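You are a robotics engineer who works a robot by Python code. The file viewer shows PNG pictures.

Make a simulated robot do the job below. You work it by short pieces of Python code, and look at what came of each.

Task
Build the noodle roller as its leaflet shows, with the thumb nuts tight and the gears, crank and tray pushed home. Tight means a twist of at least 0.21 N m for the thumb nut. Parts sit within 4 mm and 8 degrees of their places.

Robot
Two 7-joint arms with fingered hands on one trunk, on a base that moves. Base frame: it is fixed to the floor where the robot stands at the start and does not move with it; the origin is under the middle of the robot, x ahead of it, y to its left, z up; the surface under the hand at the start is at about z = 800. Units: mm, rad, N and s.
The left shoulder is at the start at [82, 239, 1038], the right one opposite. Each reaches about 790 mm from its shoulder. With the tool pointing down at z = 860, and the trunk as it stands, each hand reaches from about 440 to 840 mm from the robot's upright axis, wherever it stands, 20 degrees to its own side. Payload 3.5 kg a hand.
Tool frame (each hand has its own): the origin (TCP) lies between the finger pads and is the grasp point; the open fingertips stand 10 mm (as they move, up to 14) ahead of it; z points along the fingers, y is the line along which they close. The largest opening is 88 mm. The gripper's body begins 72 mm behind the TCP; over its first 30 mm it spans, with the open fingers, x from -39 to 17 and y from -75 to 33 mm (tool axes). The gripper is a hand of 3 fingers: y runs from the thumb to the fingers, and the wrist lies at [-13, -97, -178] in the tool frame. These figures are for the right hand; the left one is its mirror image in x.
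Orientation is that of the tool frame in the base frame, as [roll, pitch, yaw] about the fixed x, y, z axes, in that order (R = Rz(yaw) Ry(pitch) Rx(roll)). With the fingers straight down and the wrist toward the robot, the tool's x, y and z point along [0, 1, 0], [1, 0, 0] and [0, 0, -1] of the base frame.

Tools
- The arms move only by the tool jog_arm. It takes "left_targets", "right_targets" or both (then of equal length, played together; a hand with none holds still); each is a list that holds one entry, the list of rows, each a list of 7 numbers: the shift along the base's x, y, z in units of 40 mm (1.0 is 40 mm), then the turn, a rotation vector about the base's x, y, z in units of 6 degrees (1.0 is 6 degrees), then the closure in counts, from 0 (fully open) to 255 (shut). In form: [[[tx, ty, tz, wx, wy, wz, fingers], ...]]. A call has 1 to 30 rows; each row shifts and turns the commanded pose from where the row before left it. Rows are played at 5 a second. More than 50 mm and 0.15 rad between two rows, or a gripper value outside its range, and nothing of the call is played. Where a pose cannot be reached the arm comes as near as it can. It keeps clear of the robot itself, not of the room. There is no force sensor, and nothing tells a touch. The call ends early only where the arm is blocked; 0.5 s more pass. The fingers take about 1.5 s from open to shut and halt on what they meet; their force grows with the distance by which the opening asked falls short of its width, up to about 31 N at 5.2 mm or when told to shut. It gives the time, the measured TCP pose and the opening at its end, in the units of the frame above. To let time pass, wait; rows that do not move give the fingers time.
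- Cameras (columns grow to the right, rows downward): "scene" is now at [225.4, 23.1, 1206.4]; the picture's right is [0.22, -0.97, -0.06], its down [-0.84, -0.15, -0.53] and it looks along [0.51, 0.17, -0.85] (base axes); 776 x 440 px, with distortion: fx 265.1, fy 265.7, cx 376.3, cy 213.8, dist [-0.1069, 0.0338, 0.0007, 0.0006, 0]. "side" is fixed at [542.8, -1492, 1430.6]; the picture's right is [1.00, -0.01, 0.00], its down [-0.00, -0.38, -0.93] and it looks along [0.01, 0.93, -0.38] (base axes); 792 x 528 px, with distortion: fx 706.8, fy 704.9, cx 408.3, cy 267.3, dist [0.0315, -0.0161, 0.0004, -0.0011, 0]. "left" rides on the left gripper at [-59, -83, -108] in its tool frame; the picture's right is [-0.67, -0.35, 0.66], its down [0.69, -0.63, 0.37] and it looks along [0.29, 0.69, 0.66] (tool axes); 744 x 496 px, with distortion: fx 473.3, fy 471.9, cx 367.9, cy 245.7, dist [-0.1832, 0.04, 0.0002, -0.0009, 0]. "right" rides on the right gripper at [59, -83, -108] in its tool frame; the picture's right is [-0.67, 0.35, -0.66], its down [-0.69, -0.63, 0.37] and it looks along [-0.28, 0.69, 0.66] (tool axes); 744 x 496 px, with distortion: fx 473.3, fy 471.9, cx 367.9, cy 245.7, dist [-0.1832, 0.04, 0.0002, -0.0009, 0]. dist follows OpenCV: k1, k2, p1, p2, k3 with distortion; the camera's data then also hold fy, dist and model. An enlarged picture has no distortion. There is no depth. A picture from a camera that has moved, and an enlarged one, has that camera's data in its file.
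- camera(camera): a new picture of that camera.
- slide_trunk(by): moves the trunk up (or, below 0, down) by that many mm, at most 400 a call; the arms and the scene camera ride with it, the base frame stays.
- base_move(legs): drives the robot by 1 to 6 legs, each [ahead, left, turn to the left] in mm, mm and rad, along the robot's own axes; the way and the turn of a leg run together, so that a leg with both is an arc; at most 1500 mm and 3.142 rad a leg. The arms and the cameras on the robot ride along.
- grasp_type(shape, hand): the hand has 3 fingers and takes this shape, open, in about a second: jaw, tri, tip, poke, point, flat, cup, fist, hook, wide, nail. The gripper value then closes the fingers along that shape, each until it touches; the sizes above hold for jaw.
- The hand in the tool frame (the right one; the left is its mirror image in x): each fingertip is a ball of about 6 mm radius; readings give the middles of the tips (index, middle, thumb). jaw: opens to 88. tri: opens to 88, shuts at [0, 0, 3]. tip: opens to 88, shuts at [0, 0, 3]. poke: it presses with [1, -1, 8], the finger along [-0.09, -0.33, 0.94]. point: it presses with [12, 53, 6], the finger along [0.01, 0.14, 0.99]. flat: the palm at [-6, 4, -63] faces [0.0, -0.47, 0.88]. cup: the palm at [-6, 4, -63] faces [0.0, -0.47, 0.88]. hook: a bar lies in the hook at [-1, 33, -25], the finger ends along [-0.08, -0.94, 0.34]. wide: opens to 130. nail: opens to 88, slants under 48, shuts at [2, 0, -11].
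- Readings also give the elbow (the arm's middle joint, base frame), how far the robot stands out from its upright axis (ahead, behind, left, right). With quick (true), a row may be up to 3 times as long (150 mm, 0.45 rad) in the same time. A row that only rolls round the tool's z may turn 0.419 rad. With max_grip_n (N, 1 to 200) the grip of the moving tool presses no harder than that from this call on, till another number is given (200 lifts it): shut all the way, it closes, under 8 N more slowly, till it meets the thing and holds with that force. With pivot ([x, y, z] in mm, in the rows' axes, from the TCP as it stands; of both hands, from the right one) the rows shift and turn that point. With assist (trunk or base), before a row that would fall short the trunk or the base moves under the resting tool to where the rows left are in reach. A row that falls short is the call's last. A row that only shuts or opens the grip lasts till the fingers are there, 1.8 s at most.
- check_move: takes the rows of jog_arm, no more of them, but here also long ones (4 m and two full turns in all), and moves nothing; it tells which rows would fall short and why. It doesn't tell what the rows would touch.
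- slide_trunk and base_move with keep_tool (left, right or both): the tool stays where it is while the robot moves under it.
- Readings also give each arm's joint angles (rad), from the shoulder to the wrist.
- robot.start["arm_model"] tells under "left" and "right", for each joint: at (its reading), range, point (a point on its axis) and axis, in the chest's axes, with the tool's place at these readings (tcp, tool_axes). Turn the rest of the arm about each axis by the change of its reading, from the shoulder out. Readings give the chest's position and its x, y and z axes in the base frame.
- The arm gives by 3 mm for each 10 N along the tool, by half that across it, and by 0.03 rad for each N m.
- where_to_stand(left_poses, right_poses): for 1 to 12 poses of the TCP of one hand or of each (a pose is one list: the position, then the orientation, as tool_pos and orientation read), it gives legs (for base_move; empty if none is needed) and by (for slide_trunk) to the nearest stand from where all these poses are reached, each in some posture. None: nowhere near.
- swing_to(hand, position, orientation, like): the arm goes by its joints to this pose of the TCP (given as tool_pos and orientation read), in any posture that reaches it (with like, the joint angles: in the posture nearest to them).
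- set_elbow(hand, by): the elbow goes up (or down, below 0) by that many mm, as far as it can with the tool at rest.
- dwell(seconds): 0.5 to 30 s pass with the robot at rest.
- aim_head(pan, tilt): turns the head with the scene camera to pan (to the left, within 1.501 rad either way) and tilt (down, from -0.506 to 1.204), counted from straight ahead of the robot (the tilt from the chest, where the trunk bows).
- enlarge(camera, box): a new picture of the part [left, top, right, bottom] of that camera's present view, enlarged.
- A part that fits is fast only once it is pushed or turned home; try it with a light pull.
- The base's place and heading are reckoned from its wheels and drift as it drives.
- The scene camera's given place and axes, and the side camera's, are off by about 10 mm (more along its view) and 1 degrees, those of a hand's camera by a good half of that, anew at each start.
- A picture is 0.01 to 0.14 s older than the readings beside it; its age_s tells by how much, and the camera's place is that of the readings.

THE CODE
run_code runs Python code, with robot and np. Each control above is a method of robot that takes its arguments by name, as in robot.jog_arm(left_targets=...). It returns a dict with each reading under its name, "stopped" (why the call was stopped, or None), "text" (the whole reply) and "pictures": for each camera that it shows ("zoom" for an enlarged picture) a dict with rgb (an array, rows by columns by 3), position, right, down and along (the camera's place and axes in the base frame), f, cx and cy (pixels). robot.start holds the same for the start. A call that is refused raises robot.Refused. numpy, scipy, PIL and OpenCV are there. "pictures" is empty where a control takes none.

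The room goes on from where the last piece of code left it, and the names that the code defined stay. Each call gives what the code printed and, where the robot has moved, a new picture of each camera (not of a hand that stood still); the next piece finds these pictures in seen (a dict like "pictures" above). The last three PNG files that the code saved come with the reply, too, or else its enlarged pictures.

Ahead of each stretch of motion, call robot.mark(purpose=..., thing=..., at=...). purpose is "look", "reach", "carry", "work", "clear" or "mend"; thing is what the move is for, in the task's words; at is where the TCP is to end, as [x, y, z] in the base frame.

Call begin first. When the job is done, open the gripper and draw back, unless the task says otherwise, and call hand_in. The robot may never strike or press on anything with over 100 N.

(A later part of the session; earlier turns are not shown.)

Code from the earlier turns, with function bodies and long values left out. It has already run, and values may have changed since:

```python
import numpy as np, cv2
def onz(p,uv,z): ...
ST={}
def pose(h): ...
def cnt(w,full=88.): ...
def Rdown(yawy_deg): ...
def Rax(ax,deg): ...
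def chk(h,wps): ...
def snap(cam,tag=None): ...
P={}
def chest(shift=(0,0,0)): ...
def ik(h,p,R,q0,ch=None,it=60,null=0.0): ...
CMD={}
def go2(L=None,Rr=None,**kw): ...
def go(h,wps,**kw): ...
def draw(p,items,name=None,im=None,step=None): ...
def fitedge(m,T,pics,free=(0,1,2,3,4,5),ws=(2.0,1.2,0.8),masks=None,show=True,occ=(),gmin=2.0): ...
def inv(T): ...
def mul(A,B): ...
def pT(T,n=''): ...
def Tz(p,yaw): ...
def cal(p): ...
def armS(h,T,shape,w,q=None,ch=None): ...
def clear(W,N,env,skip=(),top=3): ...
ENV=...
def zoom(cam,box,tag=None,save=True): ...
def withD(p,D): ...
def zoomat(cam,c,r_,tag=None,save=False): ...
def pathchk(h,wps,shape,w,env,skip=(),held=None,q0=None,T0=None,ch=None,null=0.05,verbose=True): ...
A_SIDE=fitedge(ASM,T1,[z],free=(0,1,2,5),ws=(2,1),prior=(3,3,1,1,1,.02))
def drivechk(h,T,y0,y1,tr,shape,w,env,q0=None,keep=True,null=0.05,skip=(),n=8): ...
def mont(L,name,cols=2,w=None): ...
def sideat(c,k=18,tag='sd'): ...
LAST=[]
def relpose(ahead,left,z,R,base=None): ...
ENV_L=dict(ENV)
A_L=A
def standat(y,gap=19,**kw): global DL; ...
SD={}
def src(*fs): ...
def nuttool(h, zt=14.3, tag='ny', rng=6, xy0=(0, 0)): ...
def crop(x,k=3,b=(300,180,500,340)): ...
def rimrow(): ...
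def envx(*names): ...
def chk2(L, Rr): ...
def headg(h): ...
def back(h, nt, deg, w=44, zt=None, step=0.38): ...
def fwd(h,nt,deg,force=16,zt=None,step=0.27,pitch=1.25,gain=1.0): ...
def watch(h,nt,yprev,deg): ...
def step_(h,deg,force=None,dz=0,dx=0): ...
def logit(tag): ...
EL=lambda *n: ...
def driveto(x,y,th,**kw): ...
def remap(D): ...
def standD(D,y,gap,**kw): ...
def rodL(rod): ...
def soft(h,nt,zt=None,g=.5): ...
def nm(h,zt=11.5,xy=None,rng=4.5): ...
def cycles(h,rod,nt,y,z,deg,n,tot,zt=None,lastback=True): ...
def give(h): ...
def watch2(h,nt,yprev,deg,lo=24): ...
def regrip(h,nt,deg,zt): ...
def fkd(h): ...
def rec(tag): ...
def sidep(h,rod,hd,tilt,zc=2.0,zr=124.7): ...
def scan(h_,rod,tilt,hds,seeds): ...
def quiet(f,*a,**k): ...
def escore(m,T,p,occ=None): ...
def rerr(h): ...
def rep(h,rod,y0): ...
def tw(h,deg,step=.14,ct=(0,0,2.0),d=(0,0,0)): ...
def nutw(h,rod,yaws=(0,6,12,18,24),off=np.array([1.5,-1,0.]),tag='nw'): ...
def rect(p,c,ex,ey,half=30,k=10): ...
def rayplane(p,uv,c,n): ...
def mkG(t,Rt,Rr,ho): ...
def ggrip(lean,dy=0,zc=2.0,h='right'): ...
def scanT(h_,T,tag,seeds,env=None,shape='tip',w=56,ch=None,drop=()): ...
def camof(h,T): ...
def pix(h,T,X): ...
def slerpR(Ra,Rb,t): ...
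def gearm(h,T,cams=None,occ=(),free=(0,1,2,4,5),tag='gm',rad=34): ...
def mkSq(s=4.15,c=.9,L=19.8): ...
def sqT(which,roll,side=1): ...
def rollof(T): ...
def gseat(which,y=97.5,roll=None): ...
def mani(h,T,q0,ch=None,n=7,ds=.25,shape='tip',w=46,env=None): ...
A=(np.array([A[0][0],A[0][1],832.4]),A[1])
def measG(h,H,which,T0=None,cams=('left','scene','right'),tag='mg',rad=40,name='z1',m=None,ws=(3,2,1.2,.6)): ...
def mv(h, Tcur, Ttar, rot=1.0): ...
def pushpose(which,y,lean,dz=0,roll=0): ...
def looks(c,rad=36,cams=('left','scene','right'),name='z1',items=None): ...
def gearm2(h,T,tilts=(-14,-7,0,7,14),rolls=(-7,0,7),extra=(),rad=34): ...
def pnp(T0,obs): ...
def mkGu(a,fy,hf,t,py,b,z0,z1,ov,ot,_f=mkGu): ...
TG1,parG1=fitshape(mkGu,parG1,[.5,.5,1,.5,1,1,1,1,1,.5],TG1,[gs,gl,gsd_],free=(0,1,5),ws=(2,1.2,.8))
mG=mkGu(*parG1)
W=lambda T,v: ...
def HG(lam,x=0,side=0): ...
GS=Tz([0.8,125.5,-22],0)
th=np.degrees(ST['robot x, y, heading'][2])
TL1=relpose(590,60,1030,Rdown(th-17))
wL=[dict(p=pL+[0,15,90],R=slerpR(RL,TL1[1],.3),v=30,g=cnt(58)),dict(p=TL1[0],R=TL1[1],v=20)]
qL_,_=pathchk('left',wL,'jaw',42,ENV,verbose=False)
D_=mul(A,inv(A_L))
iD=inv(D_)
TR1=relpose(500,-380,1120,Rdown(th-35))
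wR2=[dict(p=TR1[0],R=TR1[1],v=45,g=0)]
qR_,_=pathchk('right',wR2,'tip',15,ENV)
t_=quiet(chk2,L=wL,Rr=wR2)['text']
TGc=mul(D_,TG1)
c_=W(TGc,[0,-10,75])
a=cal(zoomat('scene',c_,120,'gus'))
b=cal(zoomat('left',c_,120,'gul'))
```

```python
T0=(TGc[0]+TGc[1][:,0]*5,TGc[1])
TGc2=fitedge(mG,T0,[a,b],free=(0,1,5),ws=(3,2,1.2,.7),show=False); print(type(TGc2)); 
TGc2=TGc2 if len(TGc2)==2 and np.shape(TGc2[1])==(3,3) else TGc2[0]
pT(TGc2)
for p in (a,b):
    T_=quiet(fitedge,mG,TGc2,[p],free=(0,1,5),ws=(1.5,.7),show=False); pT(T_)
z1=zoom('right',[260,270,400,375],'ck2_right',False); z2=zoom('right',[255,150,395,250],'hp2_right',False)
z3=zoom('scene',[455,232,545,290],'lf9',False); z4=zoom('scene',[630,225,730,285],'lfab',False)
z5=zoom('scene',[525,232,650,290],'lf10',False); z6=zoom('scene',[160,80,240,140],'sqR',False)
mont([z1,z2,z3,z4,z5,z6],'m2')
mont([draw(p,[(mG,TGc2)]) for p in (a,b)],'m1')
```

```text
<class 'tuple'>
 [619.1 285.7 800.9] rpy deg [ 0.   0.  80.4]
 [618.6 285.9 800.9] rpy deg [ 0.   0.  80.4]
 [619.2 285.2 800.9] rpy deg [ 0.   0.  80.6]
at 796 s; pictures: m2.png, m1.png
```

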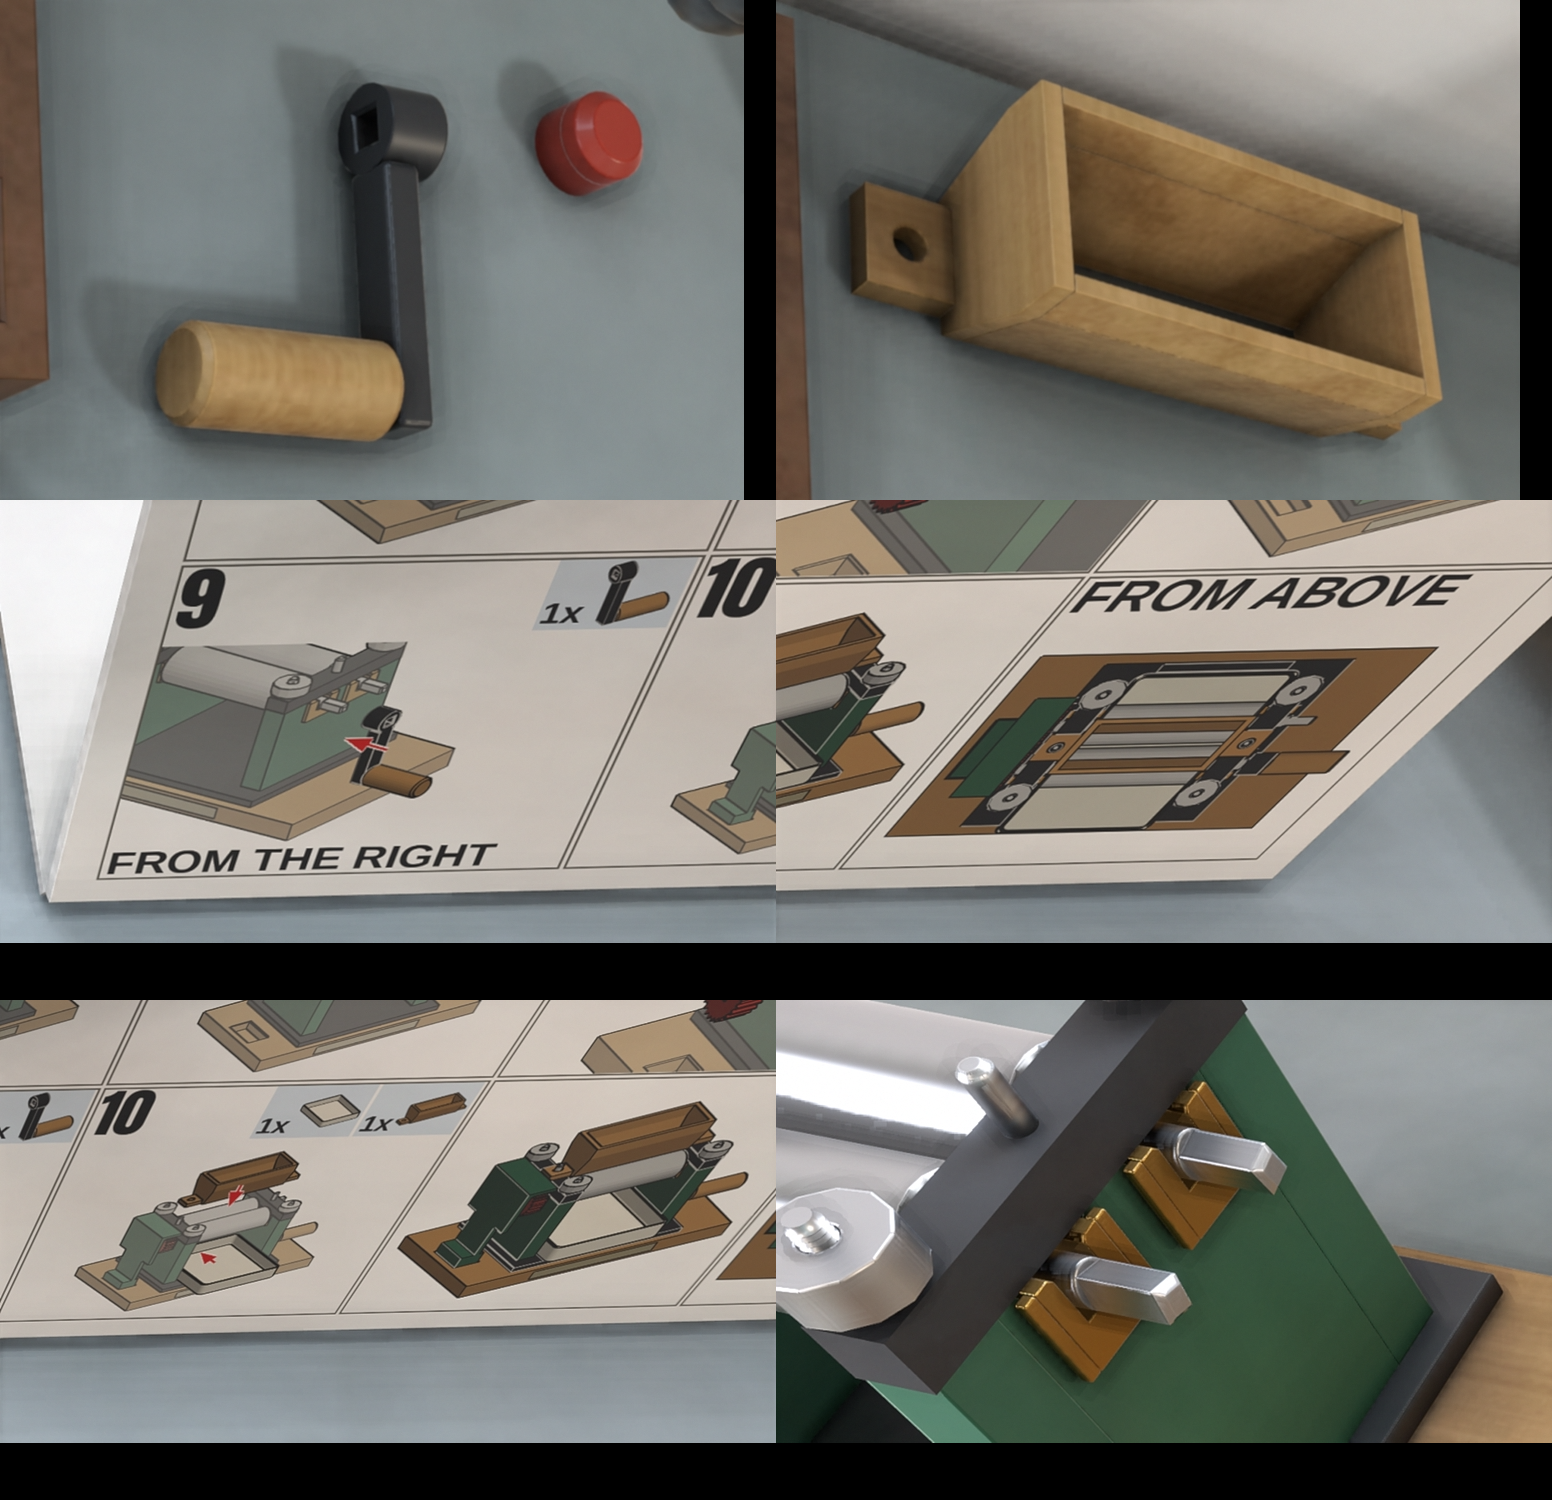

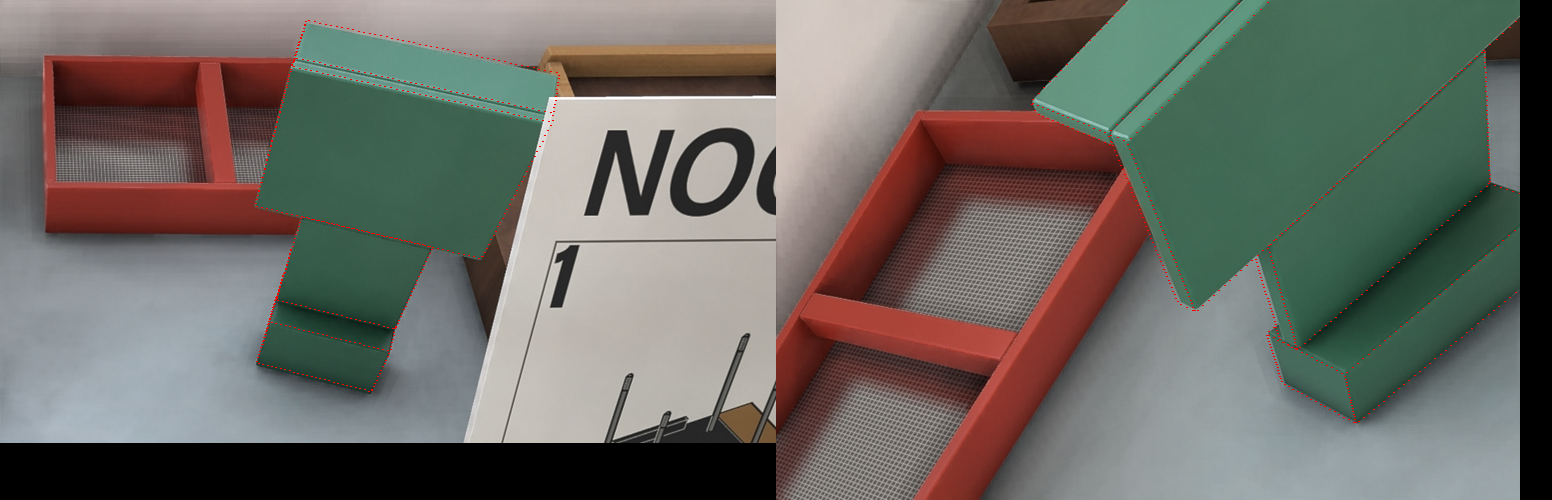

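```python
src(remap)
D794=mul(TGc2,inv(TG1)); remap(D794); pT(A)
TGq=mul(A,GS)
for lam in (0,8,14):
  for x in (-18,-12,0,12,18):
    out=[]
    for w in (31,40):
        T=mul(mul(A,Tz([0.8,125.5,-19],0)),HG(lam,x)); W_,N_=armS('left',T,'jaw',w); out.append(clear(W_,N_,{'asm':ENV['asm']},(),2))
    print(lam,x,out)
```

```text
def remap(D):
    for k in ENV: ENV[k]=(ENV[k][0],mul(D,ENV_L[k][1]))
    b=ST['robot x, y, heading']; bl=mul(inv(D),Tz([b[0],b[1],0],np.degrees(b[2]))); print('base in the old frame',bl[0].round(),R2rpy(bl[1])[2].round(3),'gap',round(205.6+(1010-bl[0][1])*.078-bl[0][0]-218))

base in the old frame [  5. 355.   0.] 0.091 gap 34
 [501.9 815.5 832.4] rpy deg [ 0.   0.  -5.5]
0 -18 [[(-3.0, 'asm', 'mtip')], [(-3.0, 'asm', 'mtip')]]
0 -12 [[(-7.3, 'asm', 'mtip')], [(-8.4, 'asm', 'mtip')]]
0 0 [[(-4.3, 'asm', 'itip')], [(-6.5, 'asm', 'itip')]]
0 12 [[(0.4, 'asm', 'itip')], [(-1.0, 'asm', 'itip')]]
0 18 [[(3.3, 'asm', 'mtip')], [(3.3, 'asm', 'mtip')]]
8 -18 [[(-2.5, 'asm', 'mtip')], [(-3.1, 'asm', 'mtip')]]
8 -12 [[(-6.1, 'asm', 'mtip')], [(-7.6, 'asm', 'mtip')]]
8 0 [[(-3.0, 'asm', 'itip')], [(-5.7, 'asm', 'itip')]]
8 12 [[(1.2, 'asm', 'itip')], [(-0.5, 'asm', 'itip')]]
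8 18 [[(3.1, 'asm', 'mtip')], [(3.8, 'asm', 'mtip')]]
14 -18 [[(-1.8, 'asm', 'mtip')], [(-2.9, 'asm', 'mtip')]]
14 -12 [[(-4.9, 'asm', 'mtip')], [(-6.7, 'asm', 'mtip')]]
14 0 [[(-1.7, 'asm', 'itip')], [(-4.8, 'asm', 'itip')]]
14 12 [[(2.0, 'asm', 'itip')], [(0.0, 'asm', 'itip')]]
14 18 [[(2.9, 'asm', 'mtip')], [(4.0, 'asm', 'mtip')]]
at 796 s; pictures: none, as the robot has not moved
```

```python
HGd=HG(6,18); Tp=mul(TGc2,HGd); pT(Tp)
pL,RL=CMD['left']
up=np.array([0,0,1.])
wL=[dict(p=Tp[0]+[-5,45,62],R=slerpR(RL,Tp[1],.8),v=40,g=cnt(52)),dict(p=Tp[0]+up*24,R=Tp[1],v=22)]
qq,_=pathchk('left',wL+[dict(p=Tp[0]),dict(p=Tp[0]+up*60),dict(p=Tp[0]+[-20,80,175])],'jaw',58,envx('guard'))
t_=quiet(chk,'left',wL+[dict(p=Tp[0]),dict(p=Tp[0]+up*60),dict(p=Tp[0]+[-20,80,175])])['text']; print(t_[:300])
# distance to the right arm
WR,NR=armS('right',CMD['right'],'tip',80,np.array(ST['right_joint angles']),chest())
q_,e_,m_,el_=ik('left',Tp[0]+up*24,Tp[1],np.array(ST['left_joint angles']),chest(),null=.05); WL,NL=armS('left',(Tp[0]+up*24,Tp[1]),'jaw',52,q_,chest())
d_=np.linalg.norm(WL[:,None,:3]-WR[None,:,:3],axis=2)-WL[:,None,3]-WR[None,:,3]; print(d_.min())
```

```text
[639.3 300.5 945.5] rpy deg [174.    0.   80.4]
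  wp 0 [ 634.  345. 1007.] (71.2, 'leaflet', 'cam')  m 0.82 e 0 [ 1.98  0.42 -1.17  1.21  1.55 -1.55  1.4 ] [ 370.  611. 1124.]
  wp 1 [639. 300. 969.] (41.6, 'leaflet', 'cam')  m 0.67 e 0 [ 1.96  0.27 -1.2   1.09  1.44 -1.47  1.42] [ 372.  571. 1103.]
  wp 2 [639. 300. 945.] (34.2, 'leaflet', 'cam')  m 0.67 e 0 [ 1.91  0.27 -1.22  1.11  1.39 -1.44  1.44] [ 373.  573. 1090.]
  wp 3 [ 639.  300. 1005.] (36.7, 'leaflet', 'cam')  m 0.67 e 0 [ 2.01  0.27 -1.15  1.05  1.49 -1.52  1.39] [ 369.  566. 1120.]
  wp 4 [ 619.  380. 1120.] (73.6, 'leaflet', 'cam')  m 0.70 e 0 [ 2.11  0.52 -1.03  1.18  1.74 -1.74  1.35] [ 355.  628. 1174.]
every row is in reach
left fingertips at the last pose, as now bent (base frame): [[652.0, 370.0, 1120.0], [655.0, 384.0, 1121.0], [586.0, 388.0, 1113.0]]
151.85698026623177
at 798 s; pictures: scene, side
```

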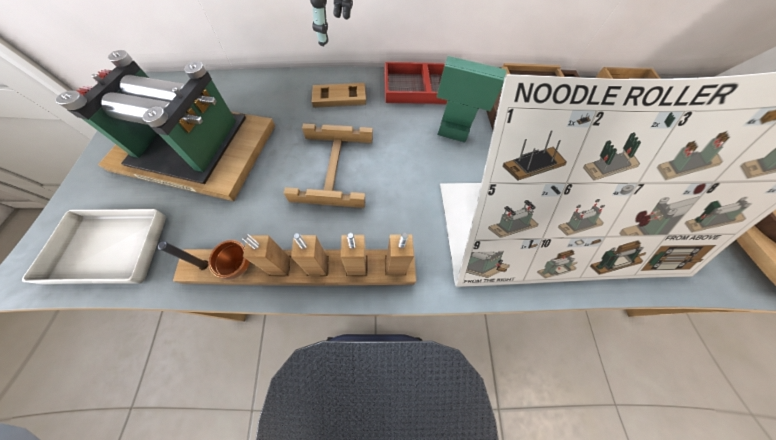

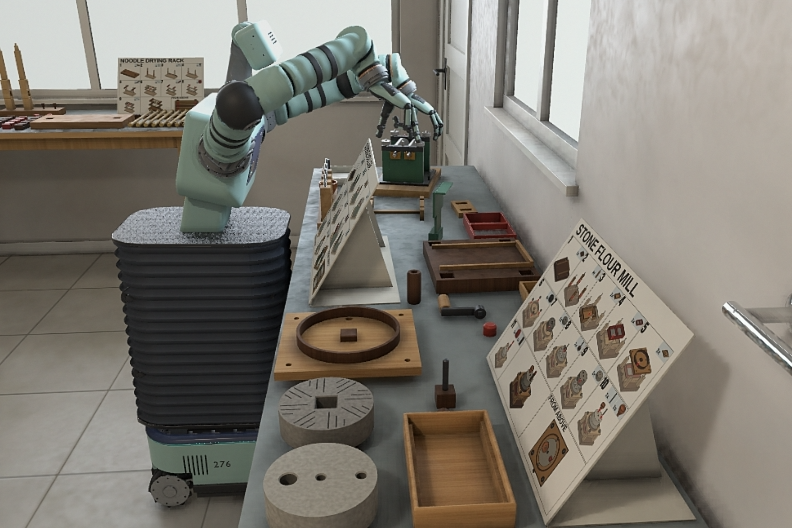

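```python
robot.mark(purpose='reach',thing='guard',at=Tp[0].tolist())
wL=[dict(p=Tp[0]+[-5,45,62],R=slerpR(RL,Tp[1],.8),v=40,g=cnt(52)),dict(p=Tp[0]+up*14,R=Tp[1],v=20)]
go('left',wL)
c_=W(TGc2,[10,-15,135])
a=cal(zoomat('scene',W(TGc2,[0,-10,90]),110,'gus')); b=cal(snap('left'))
s_=sideat(W(mul(A_SIDE,inv(A)),c_) if False else c_,60,'gsd') 
print(pose('left')[0]-CMD['left'][0])
mont([draw(a,[(mG,TGc2)]),draw(b,[(mG,TGc2)]),s_],'m1')
```

```text
left p [639.2 299.8 958.7] y [ 0.98  -0.168  0.104] z [ 0.103 -0.017 -0.995] w 53.7 q [ 1.95  0.27 -1.22  1.12  1.42 -1.46  1.44] elb [ 372.  575. 1102.]
t 800.7 base [-8.5, 353.8, 0.151] chest [46.8, 360.9, 1058.5]
   left meas-cmd [-0.1 -0.7 -0.8] [ 0.06 -0.   -0.13]
[-0.067 -0.698 -0.755]
at 801 s; pictures: scene, left, side, m1.png
```

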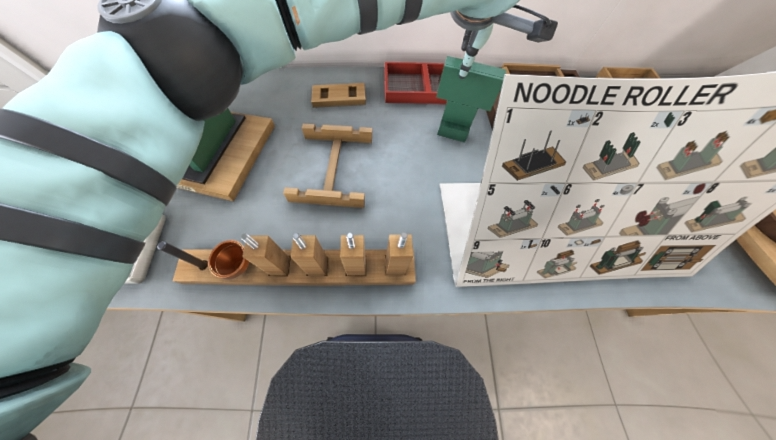

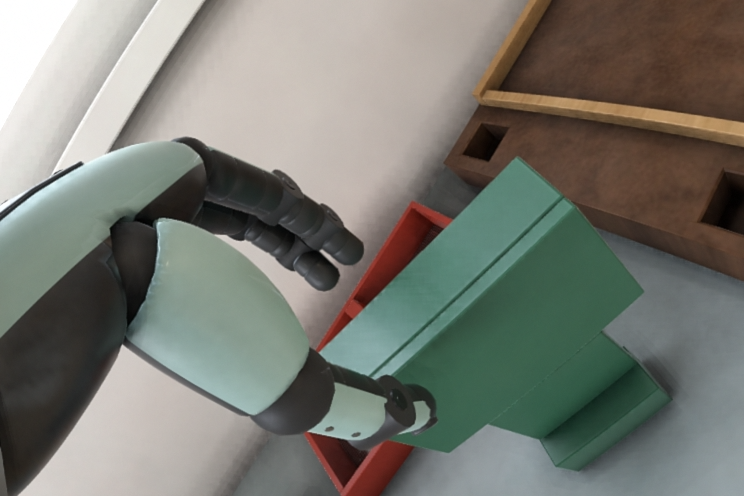

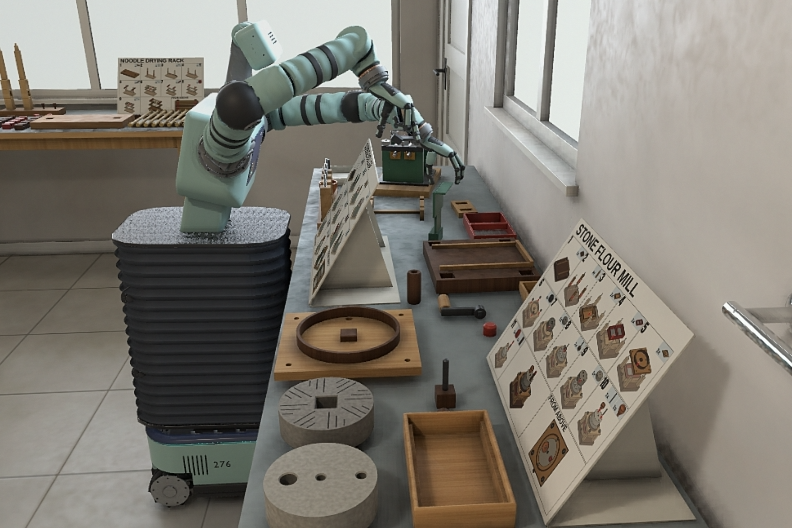

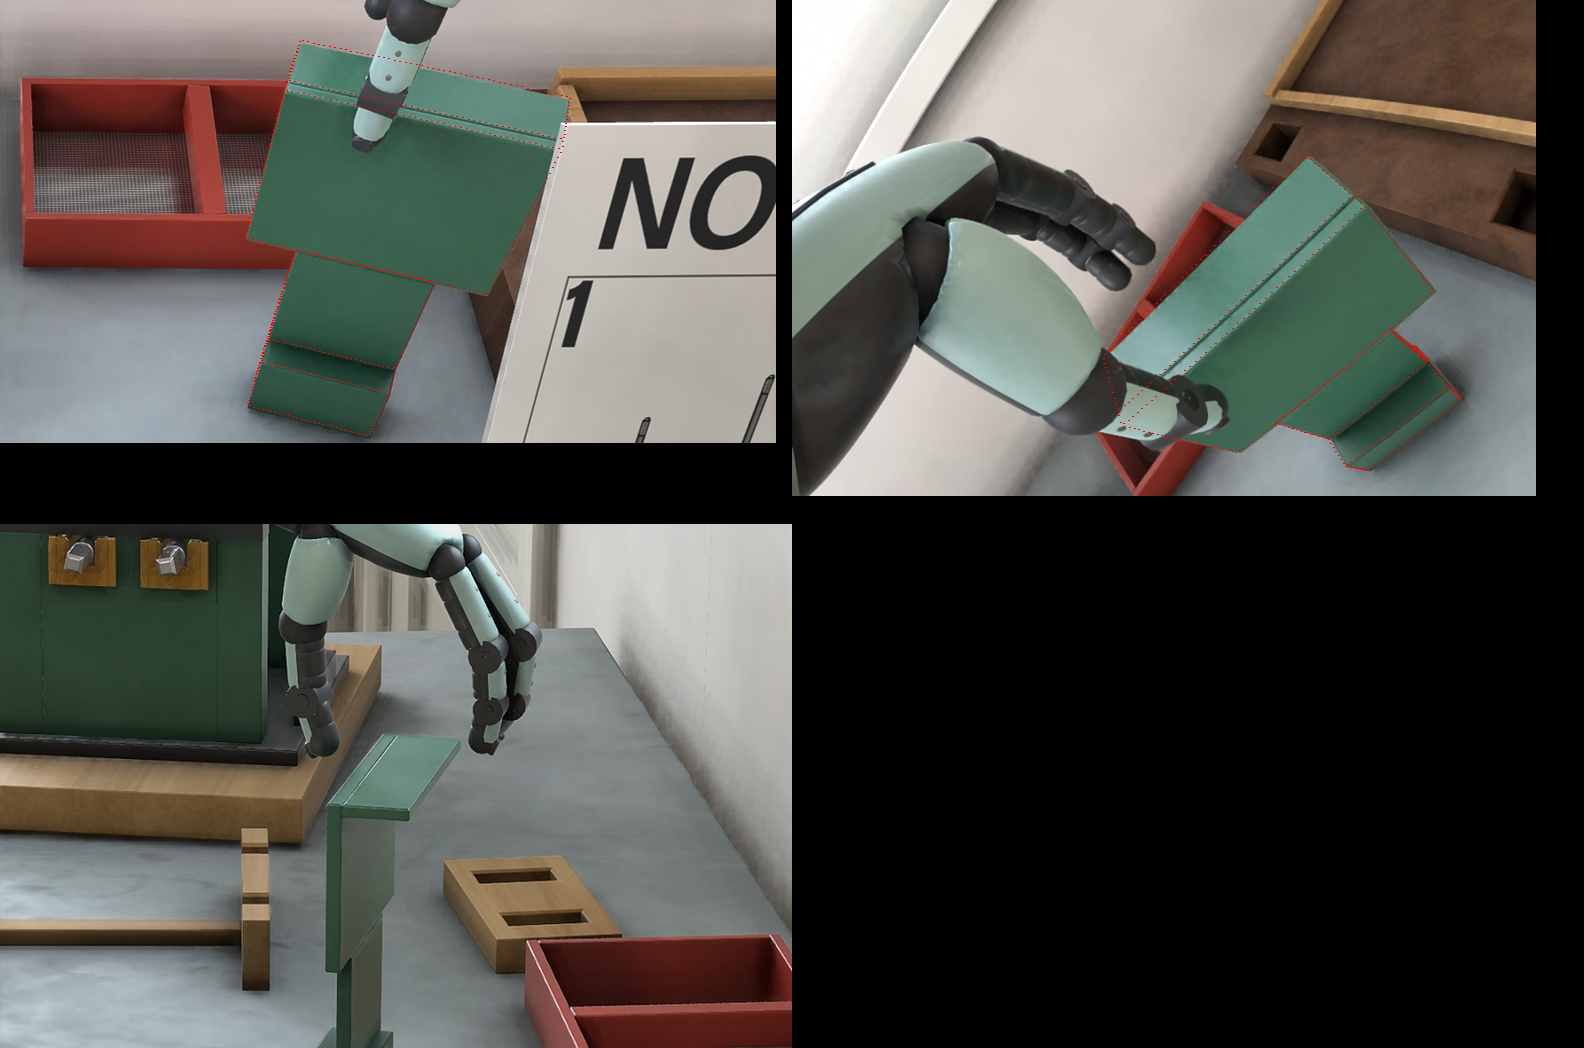

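```python
go('left',[dict(p=Tp[0]+up*-1.5,v=8),dict(d=[0,0,0],g=255,gnow=True,n=3)],max_grip_n=16)
s_=sideat(c_,60,'gsd'); b=cal(snap('left'))
print(ST['left_fingertips'])
T_=quiet(fitedge,mG,TGc2,[b,cal(zoomat('scene',W(TGc2,[0,-10,90]),110,'gus'))],ws=(2,1.2,.7),show=False); pT(T_)
mont([draw(b,[(mG,T_)]),s_],'m1')
```

```text
left p [638.5 301.6 943.9] y [ 0.98  -0.169  0.1  ] z [ 0.099 -0.014 -0.995] w 11.9 q [ 1.92  0.28 -1.23  1.14  1.4  -1.45  1.46] elb [ 373.  578. 1094.]
t 806.6 base [-8.5, 353.8, 0.151] chest [49.0, 360.0, 1057.3]
   left meas-cmd [-0.8  1.1 -0.1] [ 0.21  0.2  -0.19]
[[-4.6, 7.7, 2.1], [8.3, 9.1, 2.5], [-0.1, -13.6, 2.2]]
 [621.8 285.8 801.2] rpy deg [-1.2 -0.3 79.6]
at 807 s; pictures: scene, left, side, m1.png
```

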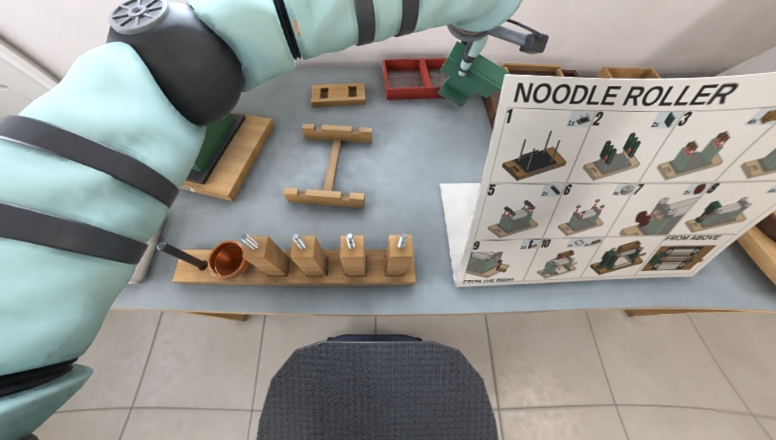

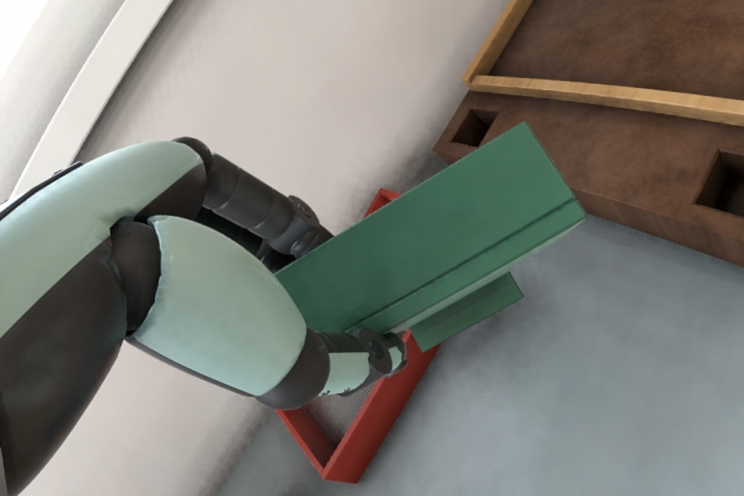

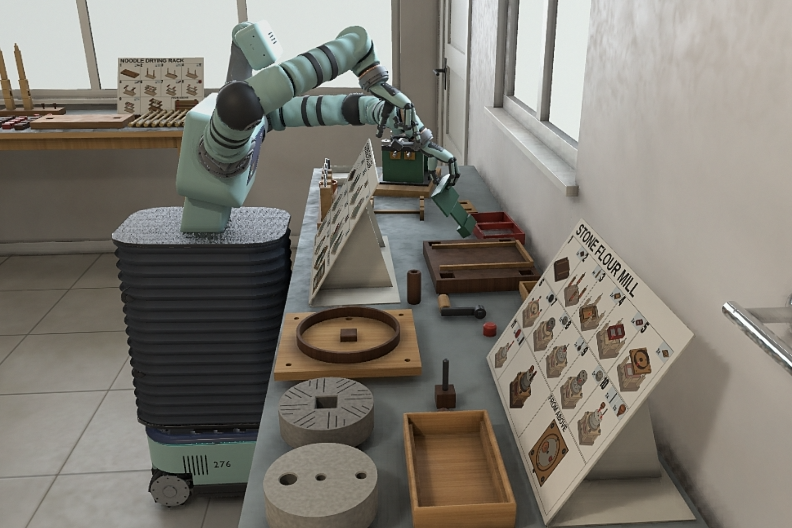

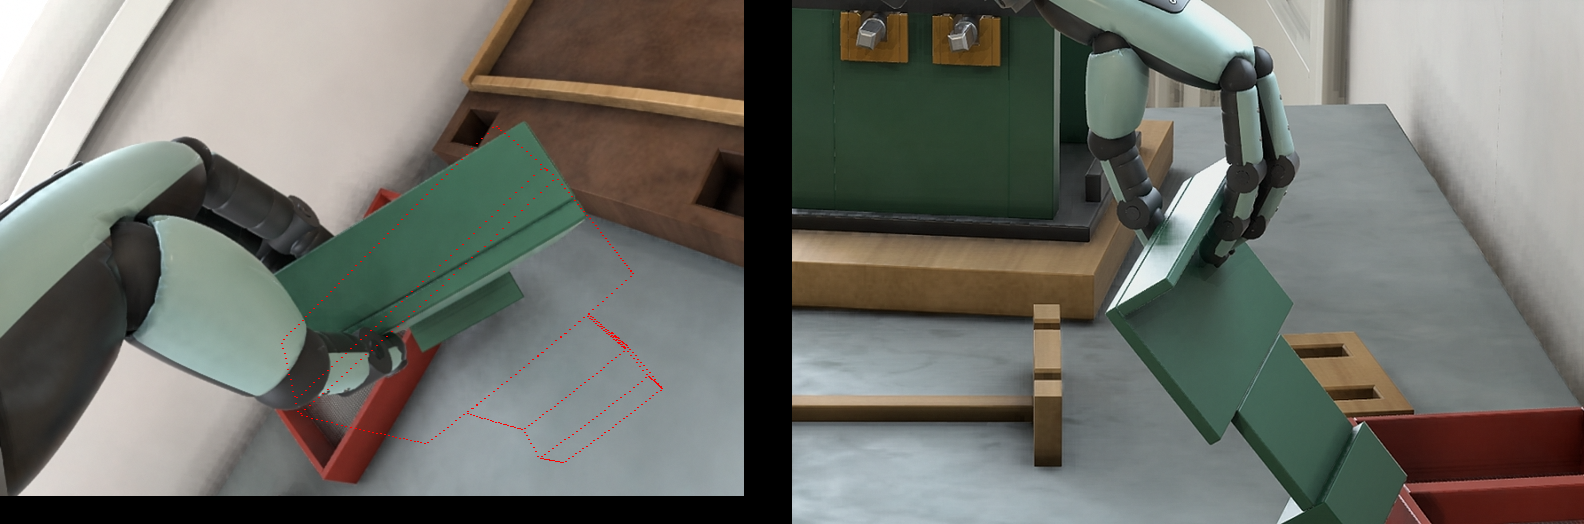

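```python
T0=mul(TGc2,(np.array([0,-5,135.]),np.eye(3)))
def rotabout(T,c,ax,deg):
    cw=W(T,c); Q=Rax(T[1]@np.array(ax,float),deg); return (cw+Q@(T[0]-cw),Q@T[1])
a0=P['gus']
a=cal(zoomat('scene',W(TGc2,[0,-50,70]),110,'gus2')); b=cal(snap('left')); s_=sideat(W(TGc2,[0,-50,70]),50,'gsd'); b2=cal(zoomat('left',W(TGc2,[0,-50,70]),80,'gul2'))
sd_=withD(s_,mul(mul(D794,A_L),SD['rel']))
T1=rotabout(TGc2,[0,-5,135],[1,0,0],-35)
mont([draw(a,[(mG,T1)]),draw(b,[(mG,T1)]),draw(sd_,[(mG,T1)]),b2],'m1')
```

```text
at 809 s; pictures: m1.png
```

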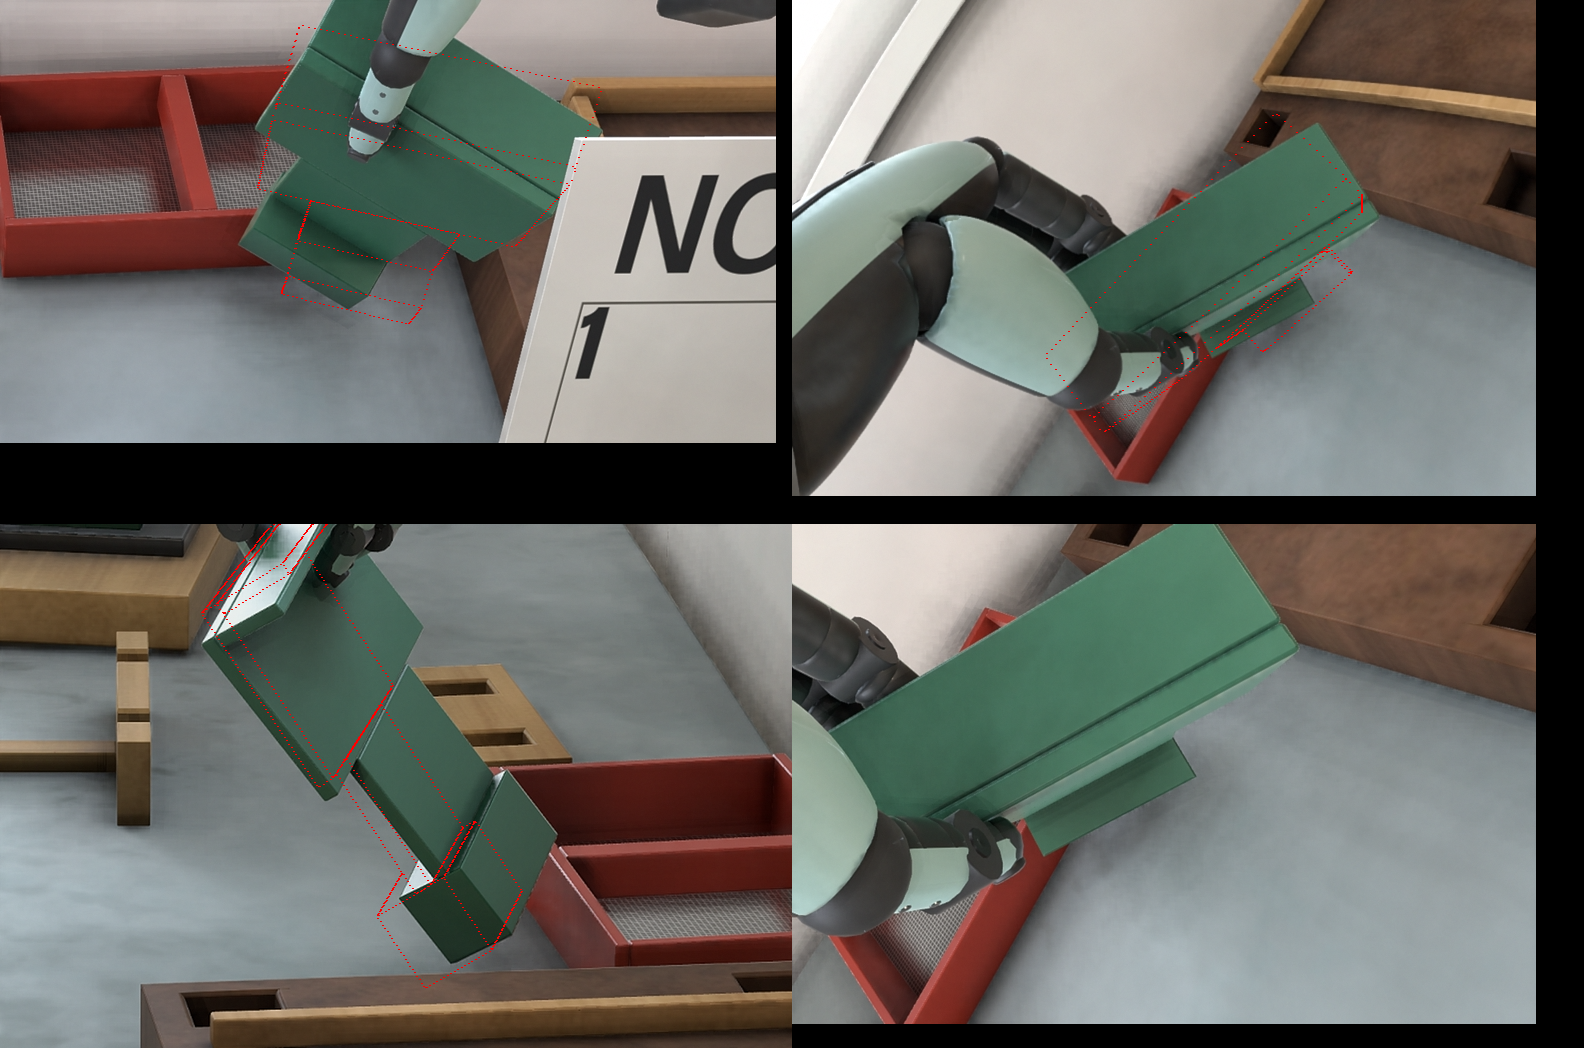

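```python
obs=[(a,[51.9,-2.3,78.5],(256,128),1),(a,[-51.9,-2.3,78.5],(474,262),1),(a,[29.9,13.1,0],(239,244),1),(a,[-29.9,13.1,0],(348,308),1),(a,[51.9,-2.3,145.4],(307,52),.5),
(b,[-51.9,-33.8,145.4],(526,123),1),(b,[-51.9,-2.3,145.4],(586,213),1),
(sd_,[-51.9,-2.3,145.4],(203,118),.3),(sd_,[-51.9,-33.8,145.4],(277,80),.3),(sd_,[-51.9,-2.3,78.5],(326,276),.3),(sd_,[-29.9,13.1,28.6],(400,373),.3),(sd_,[-29.9,13.1,0],(452,439),.3),(sd_,[-29.9,-13.1,0],(512,412),.3),(sd_,[29.9,-13.1,0],(557,310),.3)]
T2=pnp(T1,obs); 
if not (len(T2)==2 and np.shape(T2[1])==(3,3)): print(T2); T2=T2[0]
pT(T2)
T2=fitedge(mG,T2,[a,b2],ws=(2,1.2,.7),show=False); pT(T2)
Hh=mul(inv(pose('left')),T2); pT(Hh)
iT=inv(T2)
print('tips in guard frame',[W(iT,W(pose('left'),t)).round(1) for t in ST['left_fingertips']])
print('tool in guard',np.round(mul(iT,pose('left'))[1].T,3))
for x in (-29.9,29.9):
  for y in (-13.1,13.1): print(x,y,W(T2,[x,y,0]).round(1))
mont([draw(a,[(mG,T2)]),draw(b,[(mG,T2)]),draw(sd_,[(mG,T2)]),draw(b2,[(mG,T2)])],'m1')
# sieve corners now / before
for nm,pic,uv in (('now',a,[(5,276),(7,219)]),('before',cal(P['gus']),[])):
    for u in uv: print(nm,onz(pic,u,801).round(1))
```

```text
res 3.0
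 [705.6 295.1 828.5] rpy deg [-33.7 -16.1  74.7]
 [706.6 295.1 827.2] rpy deg [-34.  -15.9  75. ]
 [  4.8  56.2 123. ] rpy deg [151.9  15.1   6.8]
tips in guard frame [array([ 16.9, -15.2, 128.5]), array([ 29.4, -13.3, 125.3]), array([ 18.8,   4.2, 138.2])]
tool in guard [[ 0.959  0.226 -0.173]
 [ 0.114 -0.862 -0.494]
 [-0.261  0.454 -0.852]]
-29.9 -13.1 [709.1 262.6 826.1]
-29.9 13.1 [689.2 272.1 812. ]
29.9 -13.1 [724.  318.1 842.4]
29.9 13.1 [704.1 327.6 828.4]
now [698.  434.8 801. ]
now [738.2 439.  801. ]
at 809 s; pictures: m1.png
```

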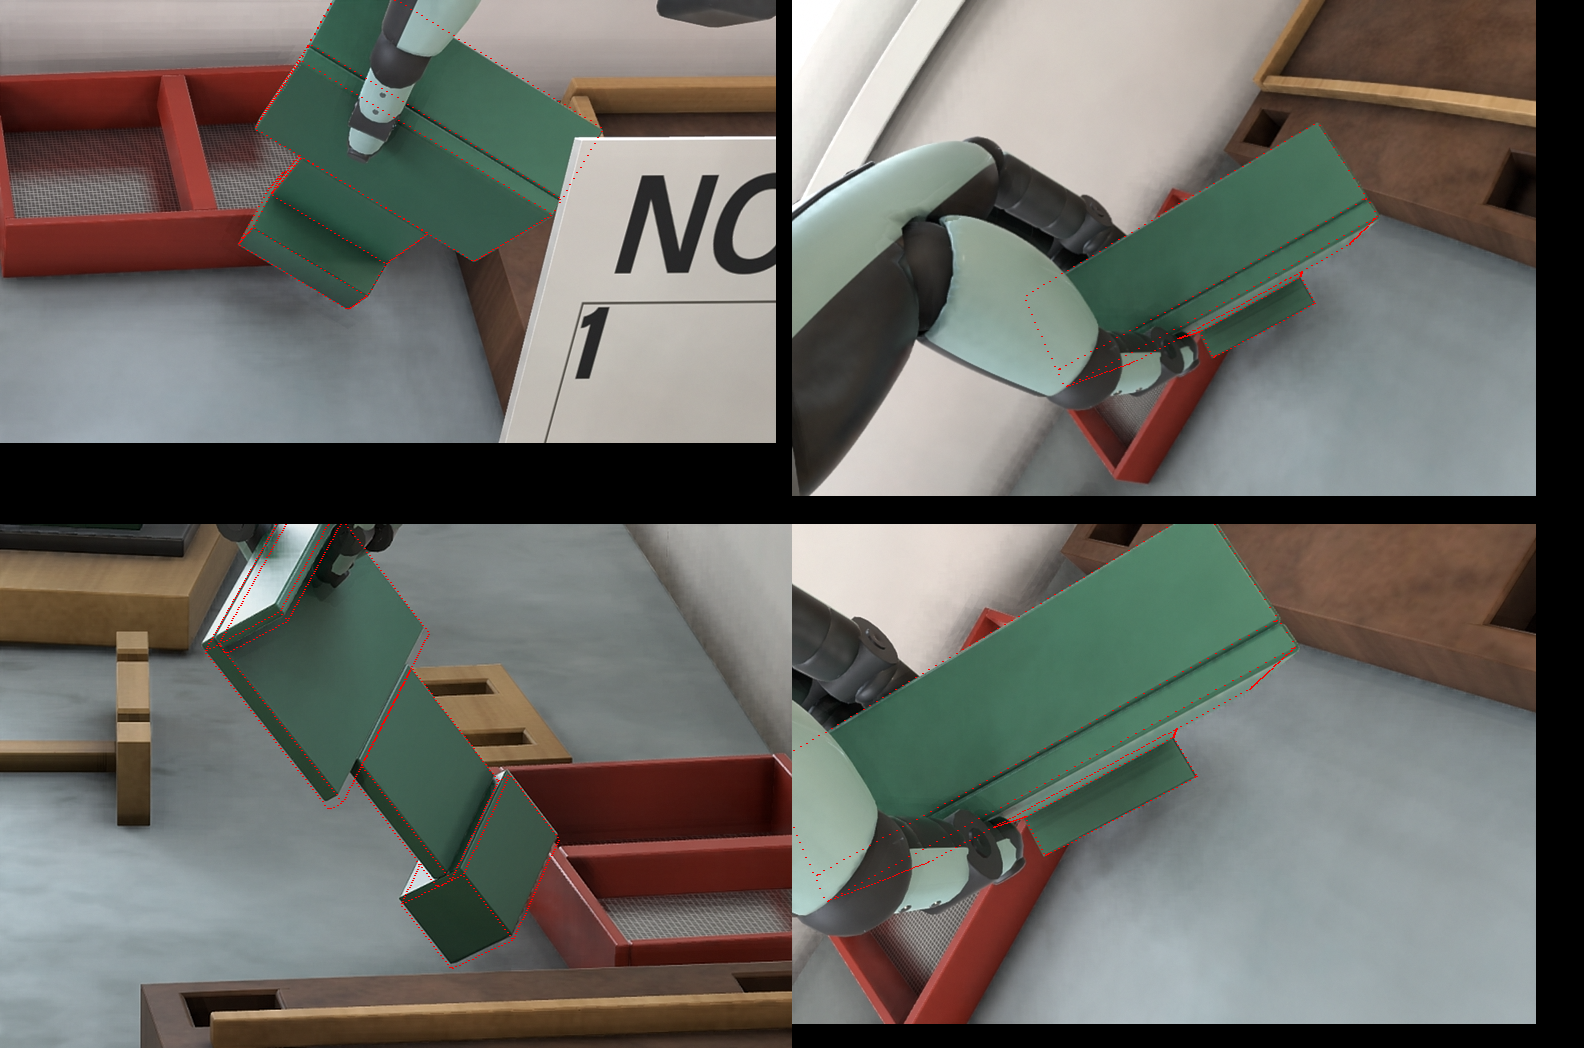

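```python
HhG=Hh
def HN(x,z,lean,hd,yaw=0):
    # pinch on the neck: closing along guard y, tool pointing +x and down
    l=np.radians(lean); zt=np.array([np.sin(l),0,-np.cos(l)]); yt=np.array([0,hd,0.]); R=np.c_[np.cross(yt,zt),yt,zt]
    return np.array([x,-5.2,z])-3.5*zt,R
envG=dict(asm=ENV['asm'],table=ENV['table'],tray=(ENV_L['tray'][0],mul(mul(A,inv(A_L)),ENV_L['tray'][1])))
envG['asm']=(ENV['asm'][0],A)
print(type(ENV['asm'][0]),type(ENV['table'][0]))
for h,hd in (('right',1),('left',-1),('left',1),('right',-1)):
  for lean in (45,55,65,75):
    for x,z in ((-16,46),(-18,56)):
        out=[]
        for dz,w in ((18,6),(0,6),(0,22)):
            Tg=mul(A,Tz([0.8,125.5,-22+dz],0)); T=mul(Tg,HN(x,z,lean,hd)); W_,N_=armS(h,T,'jaw',w); c=clear(W_,N_,envG,(),1)[0]; out.append('%s:%s:%.0f'%(c[1],c[2],c[0]))
        W_,N_=armS(h,T,'jaw',30); c=clear(W_,N_,{'g':(mG,Tg)},(),1)[0]; out.append('%s:%s:%.0f'%(c[1],c[2],c[0]))
        print(h,hd,lean,x,z,out)
```

```text
<class 'Model'> <class 'Model'>
right 1 45 -16 46 ['asm:thumb:-4', 'asm:thumb:-3', 'asm:thumb:-5', 'g:palm:5']
right 1 45 -18 56 ['asm:thumb:-9', 'asm:thumb:-3', 'asm:thumb:-5', 'g:palm:7']
right 1 55 -16 46 ['asm:thumb:-2', 'asm:thumb:-2', 'asm:thumb:-5', 'g:itip:8']
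right 1 55 -18 56 ['asm:thumb:-3', 'asm:thumb:-2', 'asm:thumb:-5', 'g:ttip:11']
right 1 65 -16 46 ['asm:thumb:-2', 'asm:thumb:-2', 'asm:thumb:-5', 'g:itip:8']
right 1 65 -18 56 ['asm:thumb:-1', 'asm:thumb:-1', 'asm:thumb:-5', 'g:ttip:11']
right 1 75 -16 46 ['asm:thumb:-1', 'tray:cam:-13', 'tray:cam:-13', 'g:itip:7']
right 1 75 -18 56 ['asm:thumb:-1', 'tray:cam:-8', 'tray:cam:-8', 'g:ttip:11']
left -1 45 -16 46 ['asm:middle:-10', 'asm:middle:-10', 'asm:middle:-13', 'g:palm:5']
left -1 45 -18 56 ['asm:middle:-10', 'asm:middle:-10', 'asm:middle:-13', 'g:palm:7']
left -1 55 -16 46 ['asm:middle:-10', 'asm:middle:-10', 'asm:middle:-13', 'g:itip:11']
left -1 55 -18 56 ['asm:middle:-10', 'asm:middle:-10', 'asm:middle:-13', 'g:itip:11']
left -1 65 -16 46 ['asm:middle:-11', 'asm:middle:-11', 'asm:middle:-13', 'g:itip:11']
left -1 65 -18 56 ['asm:middle:-11', 'asm:middle:-11', 'asm:middle:-14', 'g:itip:11']
left -1 75 -16 46 ['asm:middle:-11', 'asm:middle:-11', 'asm:middle:-14', 'g:itip:11']
left -1 75 -18 56 ['asm:middle:-11', 'asm:middle:-11', 'asm:middle:-14', 'g:itip:11']
left 1 45 -16 46 ['asm:thumb:-4', 'asm:thumb:-3', 'asm:thumb:-5', 'g:mtip:5']
left 1 45 -18 56 ['asm:thumb:-9', 'asm:thumb:-3', 'asm:thumb:-5', 'g:ttip:11']
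left 1 55 -16 46 ['asm:thumb:-2', 'asm:thumb:-2', 'asm:thumb:-5', 'g:mtip:4']
left 1 55 -18 56 ['asm:thumb:-3', 'asm:thumb:-2', 'asm:thumb:-5', 'g:ttip:11']
left 1 65 -16 46 ['asm:thumb:-2', 'asm:thumb:-2', 'asm:thumb:-5', 'g:mtip:3']
left 1 65 -18 56 ['asm:thumb:-1', 'asm:thumb:-1', 'asm:thumb:-5', 'g:ttip:11']
left 1 75 -16 46 ['asm:thumb:-1', 'asm:thumb:-1', 'asm:thumb:-5', 'g:mtip:3']
left 1 75 -18 56 ['asm:thumb:-1', 'asm:thumb:-1', 'asm:thumb:-5', 'g:ttip:11']
right -1 45 -16 46 ['asm:middle:-11', 'asm:middle:-11', 'asm:middle:-14', 'g:palm:10']
right -1 45 -18 56 ['asm:index:-13', 'asm:middle:-11', 'asm:middle:-14', 'g:mtip:11']
right -1 55 -16 46 ['asm:middle:-11', 'asm:middle:-11', 'asm:middle:-14', 'g:mtip:10']
right -1 55 -18 56 ['asm:middle:-11', 'asm:middle:-11', 'asm:middle:-14', 'g:mtip:11']
right -1 65 -16 46 ['asm:middle:-11', 'asm:middle:-11', 'asm:middle:-14', 'g:mtip:10']
right -1 65 -18 56 ['asm:middle:-11', 'asm:middle:-11', 'asm:middle:-14', 'g:itip:11']
right -1 75 -16 46 ['asm:middle:-11', 'asm:middle:-11', 'asm:middle:-14', 'g:mtip:9']
right -1 75 -18 56 ['asm:middle:-11', 'asm:middle:-11', 'asm:middle:-14', 'g:mtip:11']
at 809 s; pictures: none, as the robot has not moved
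```

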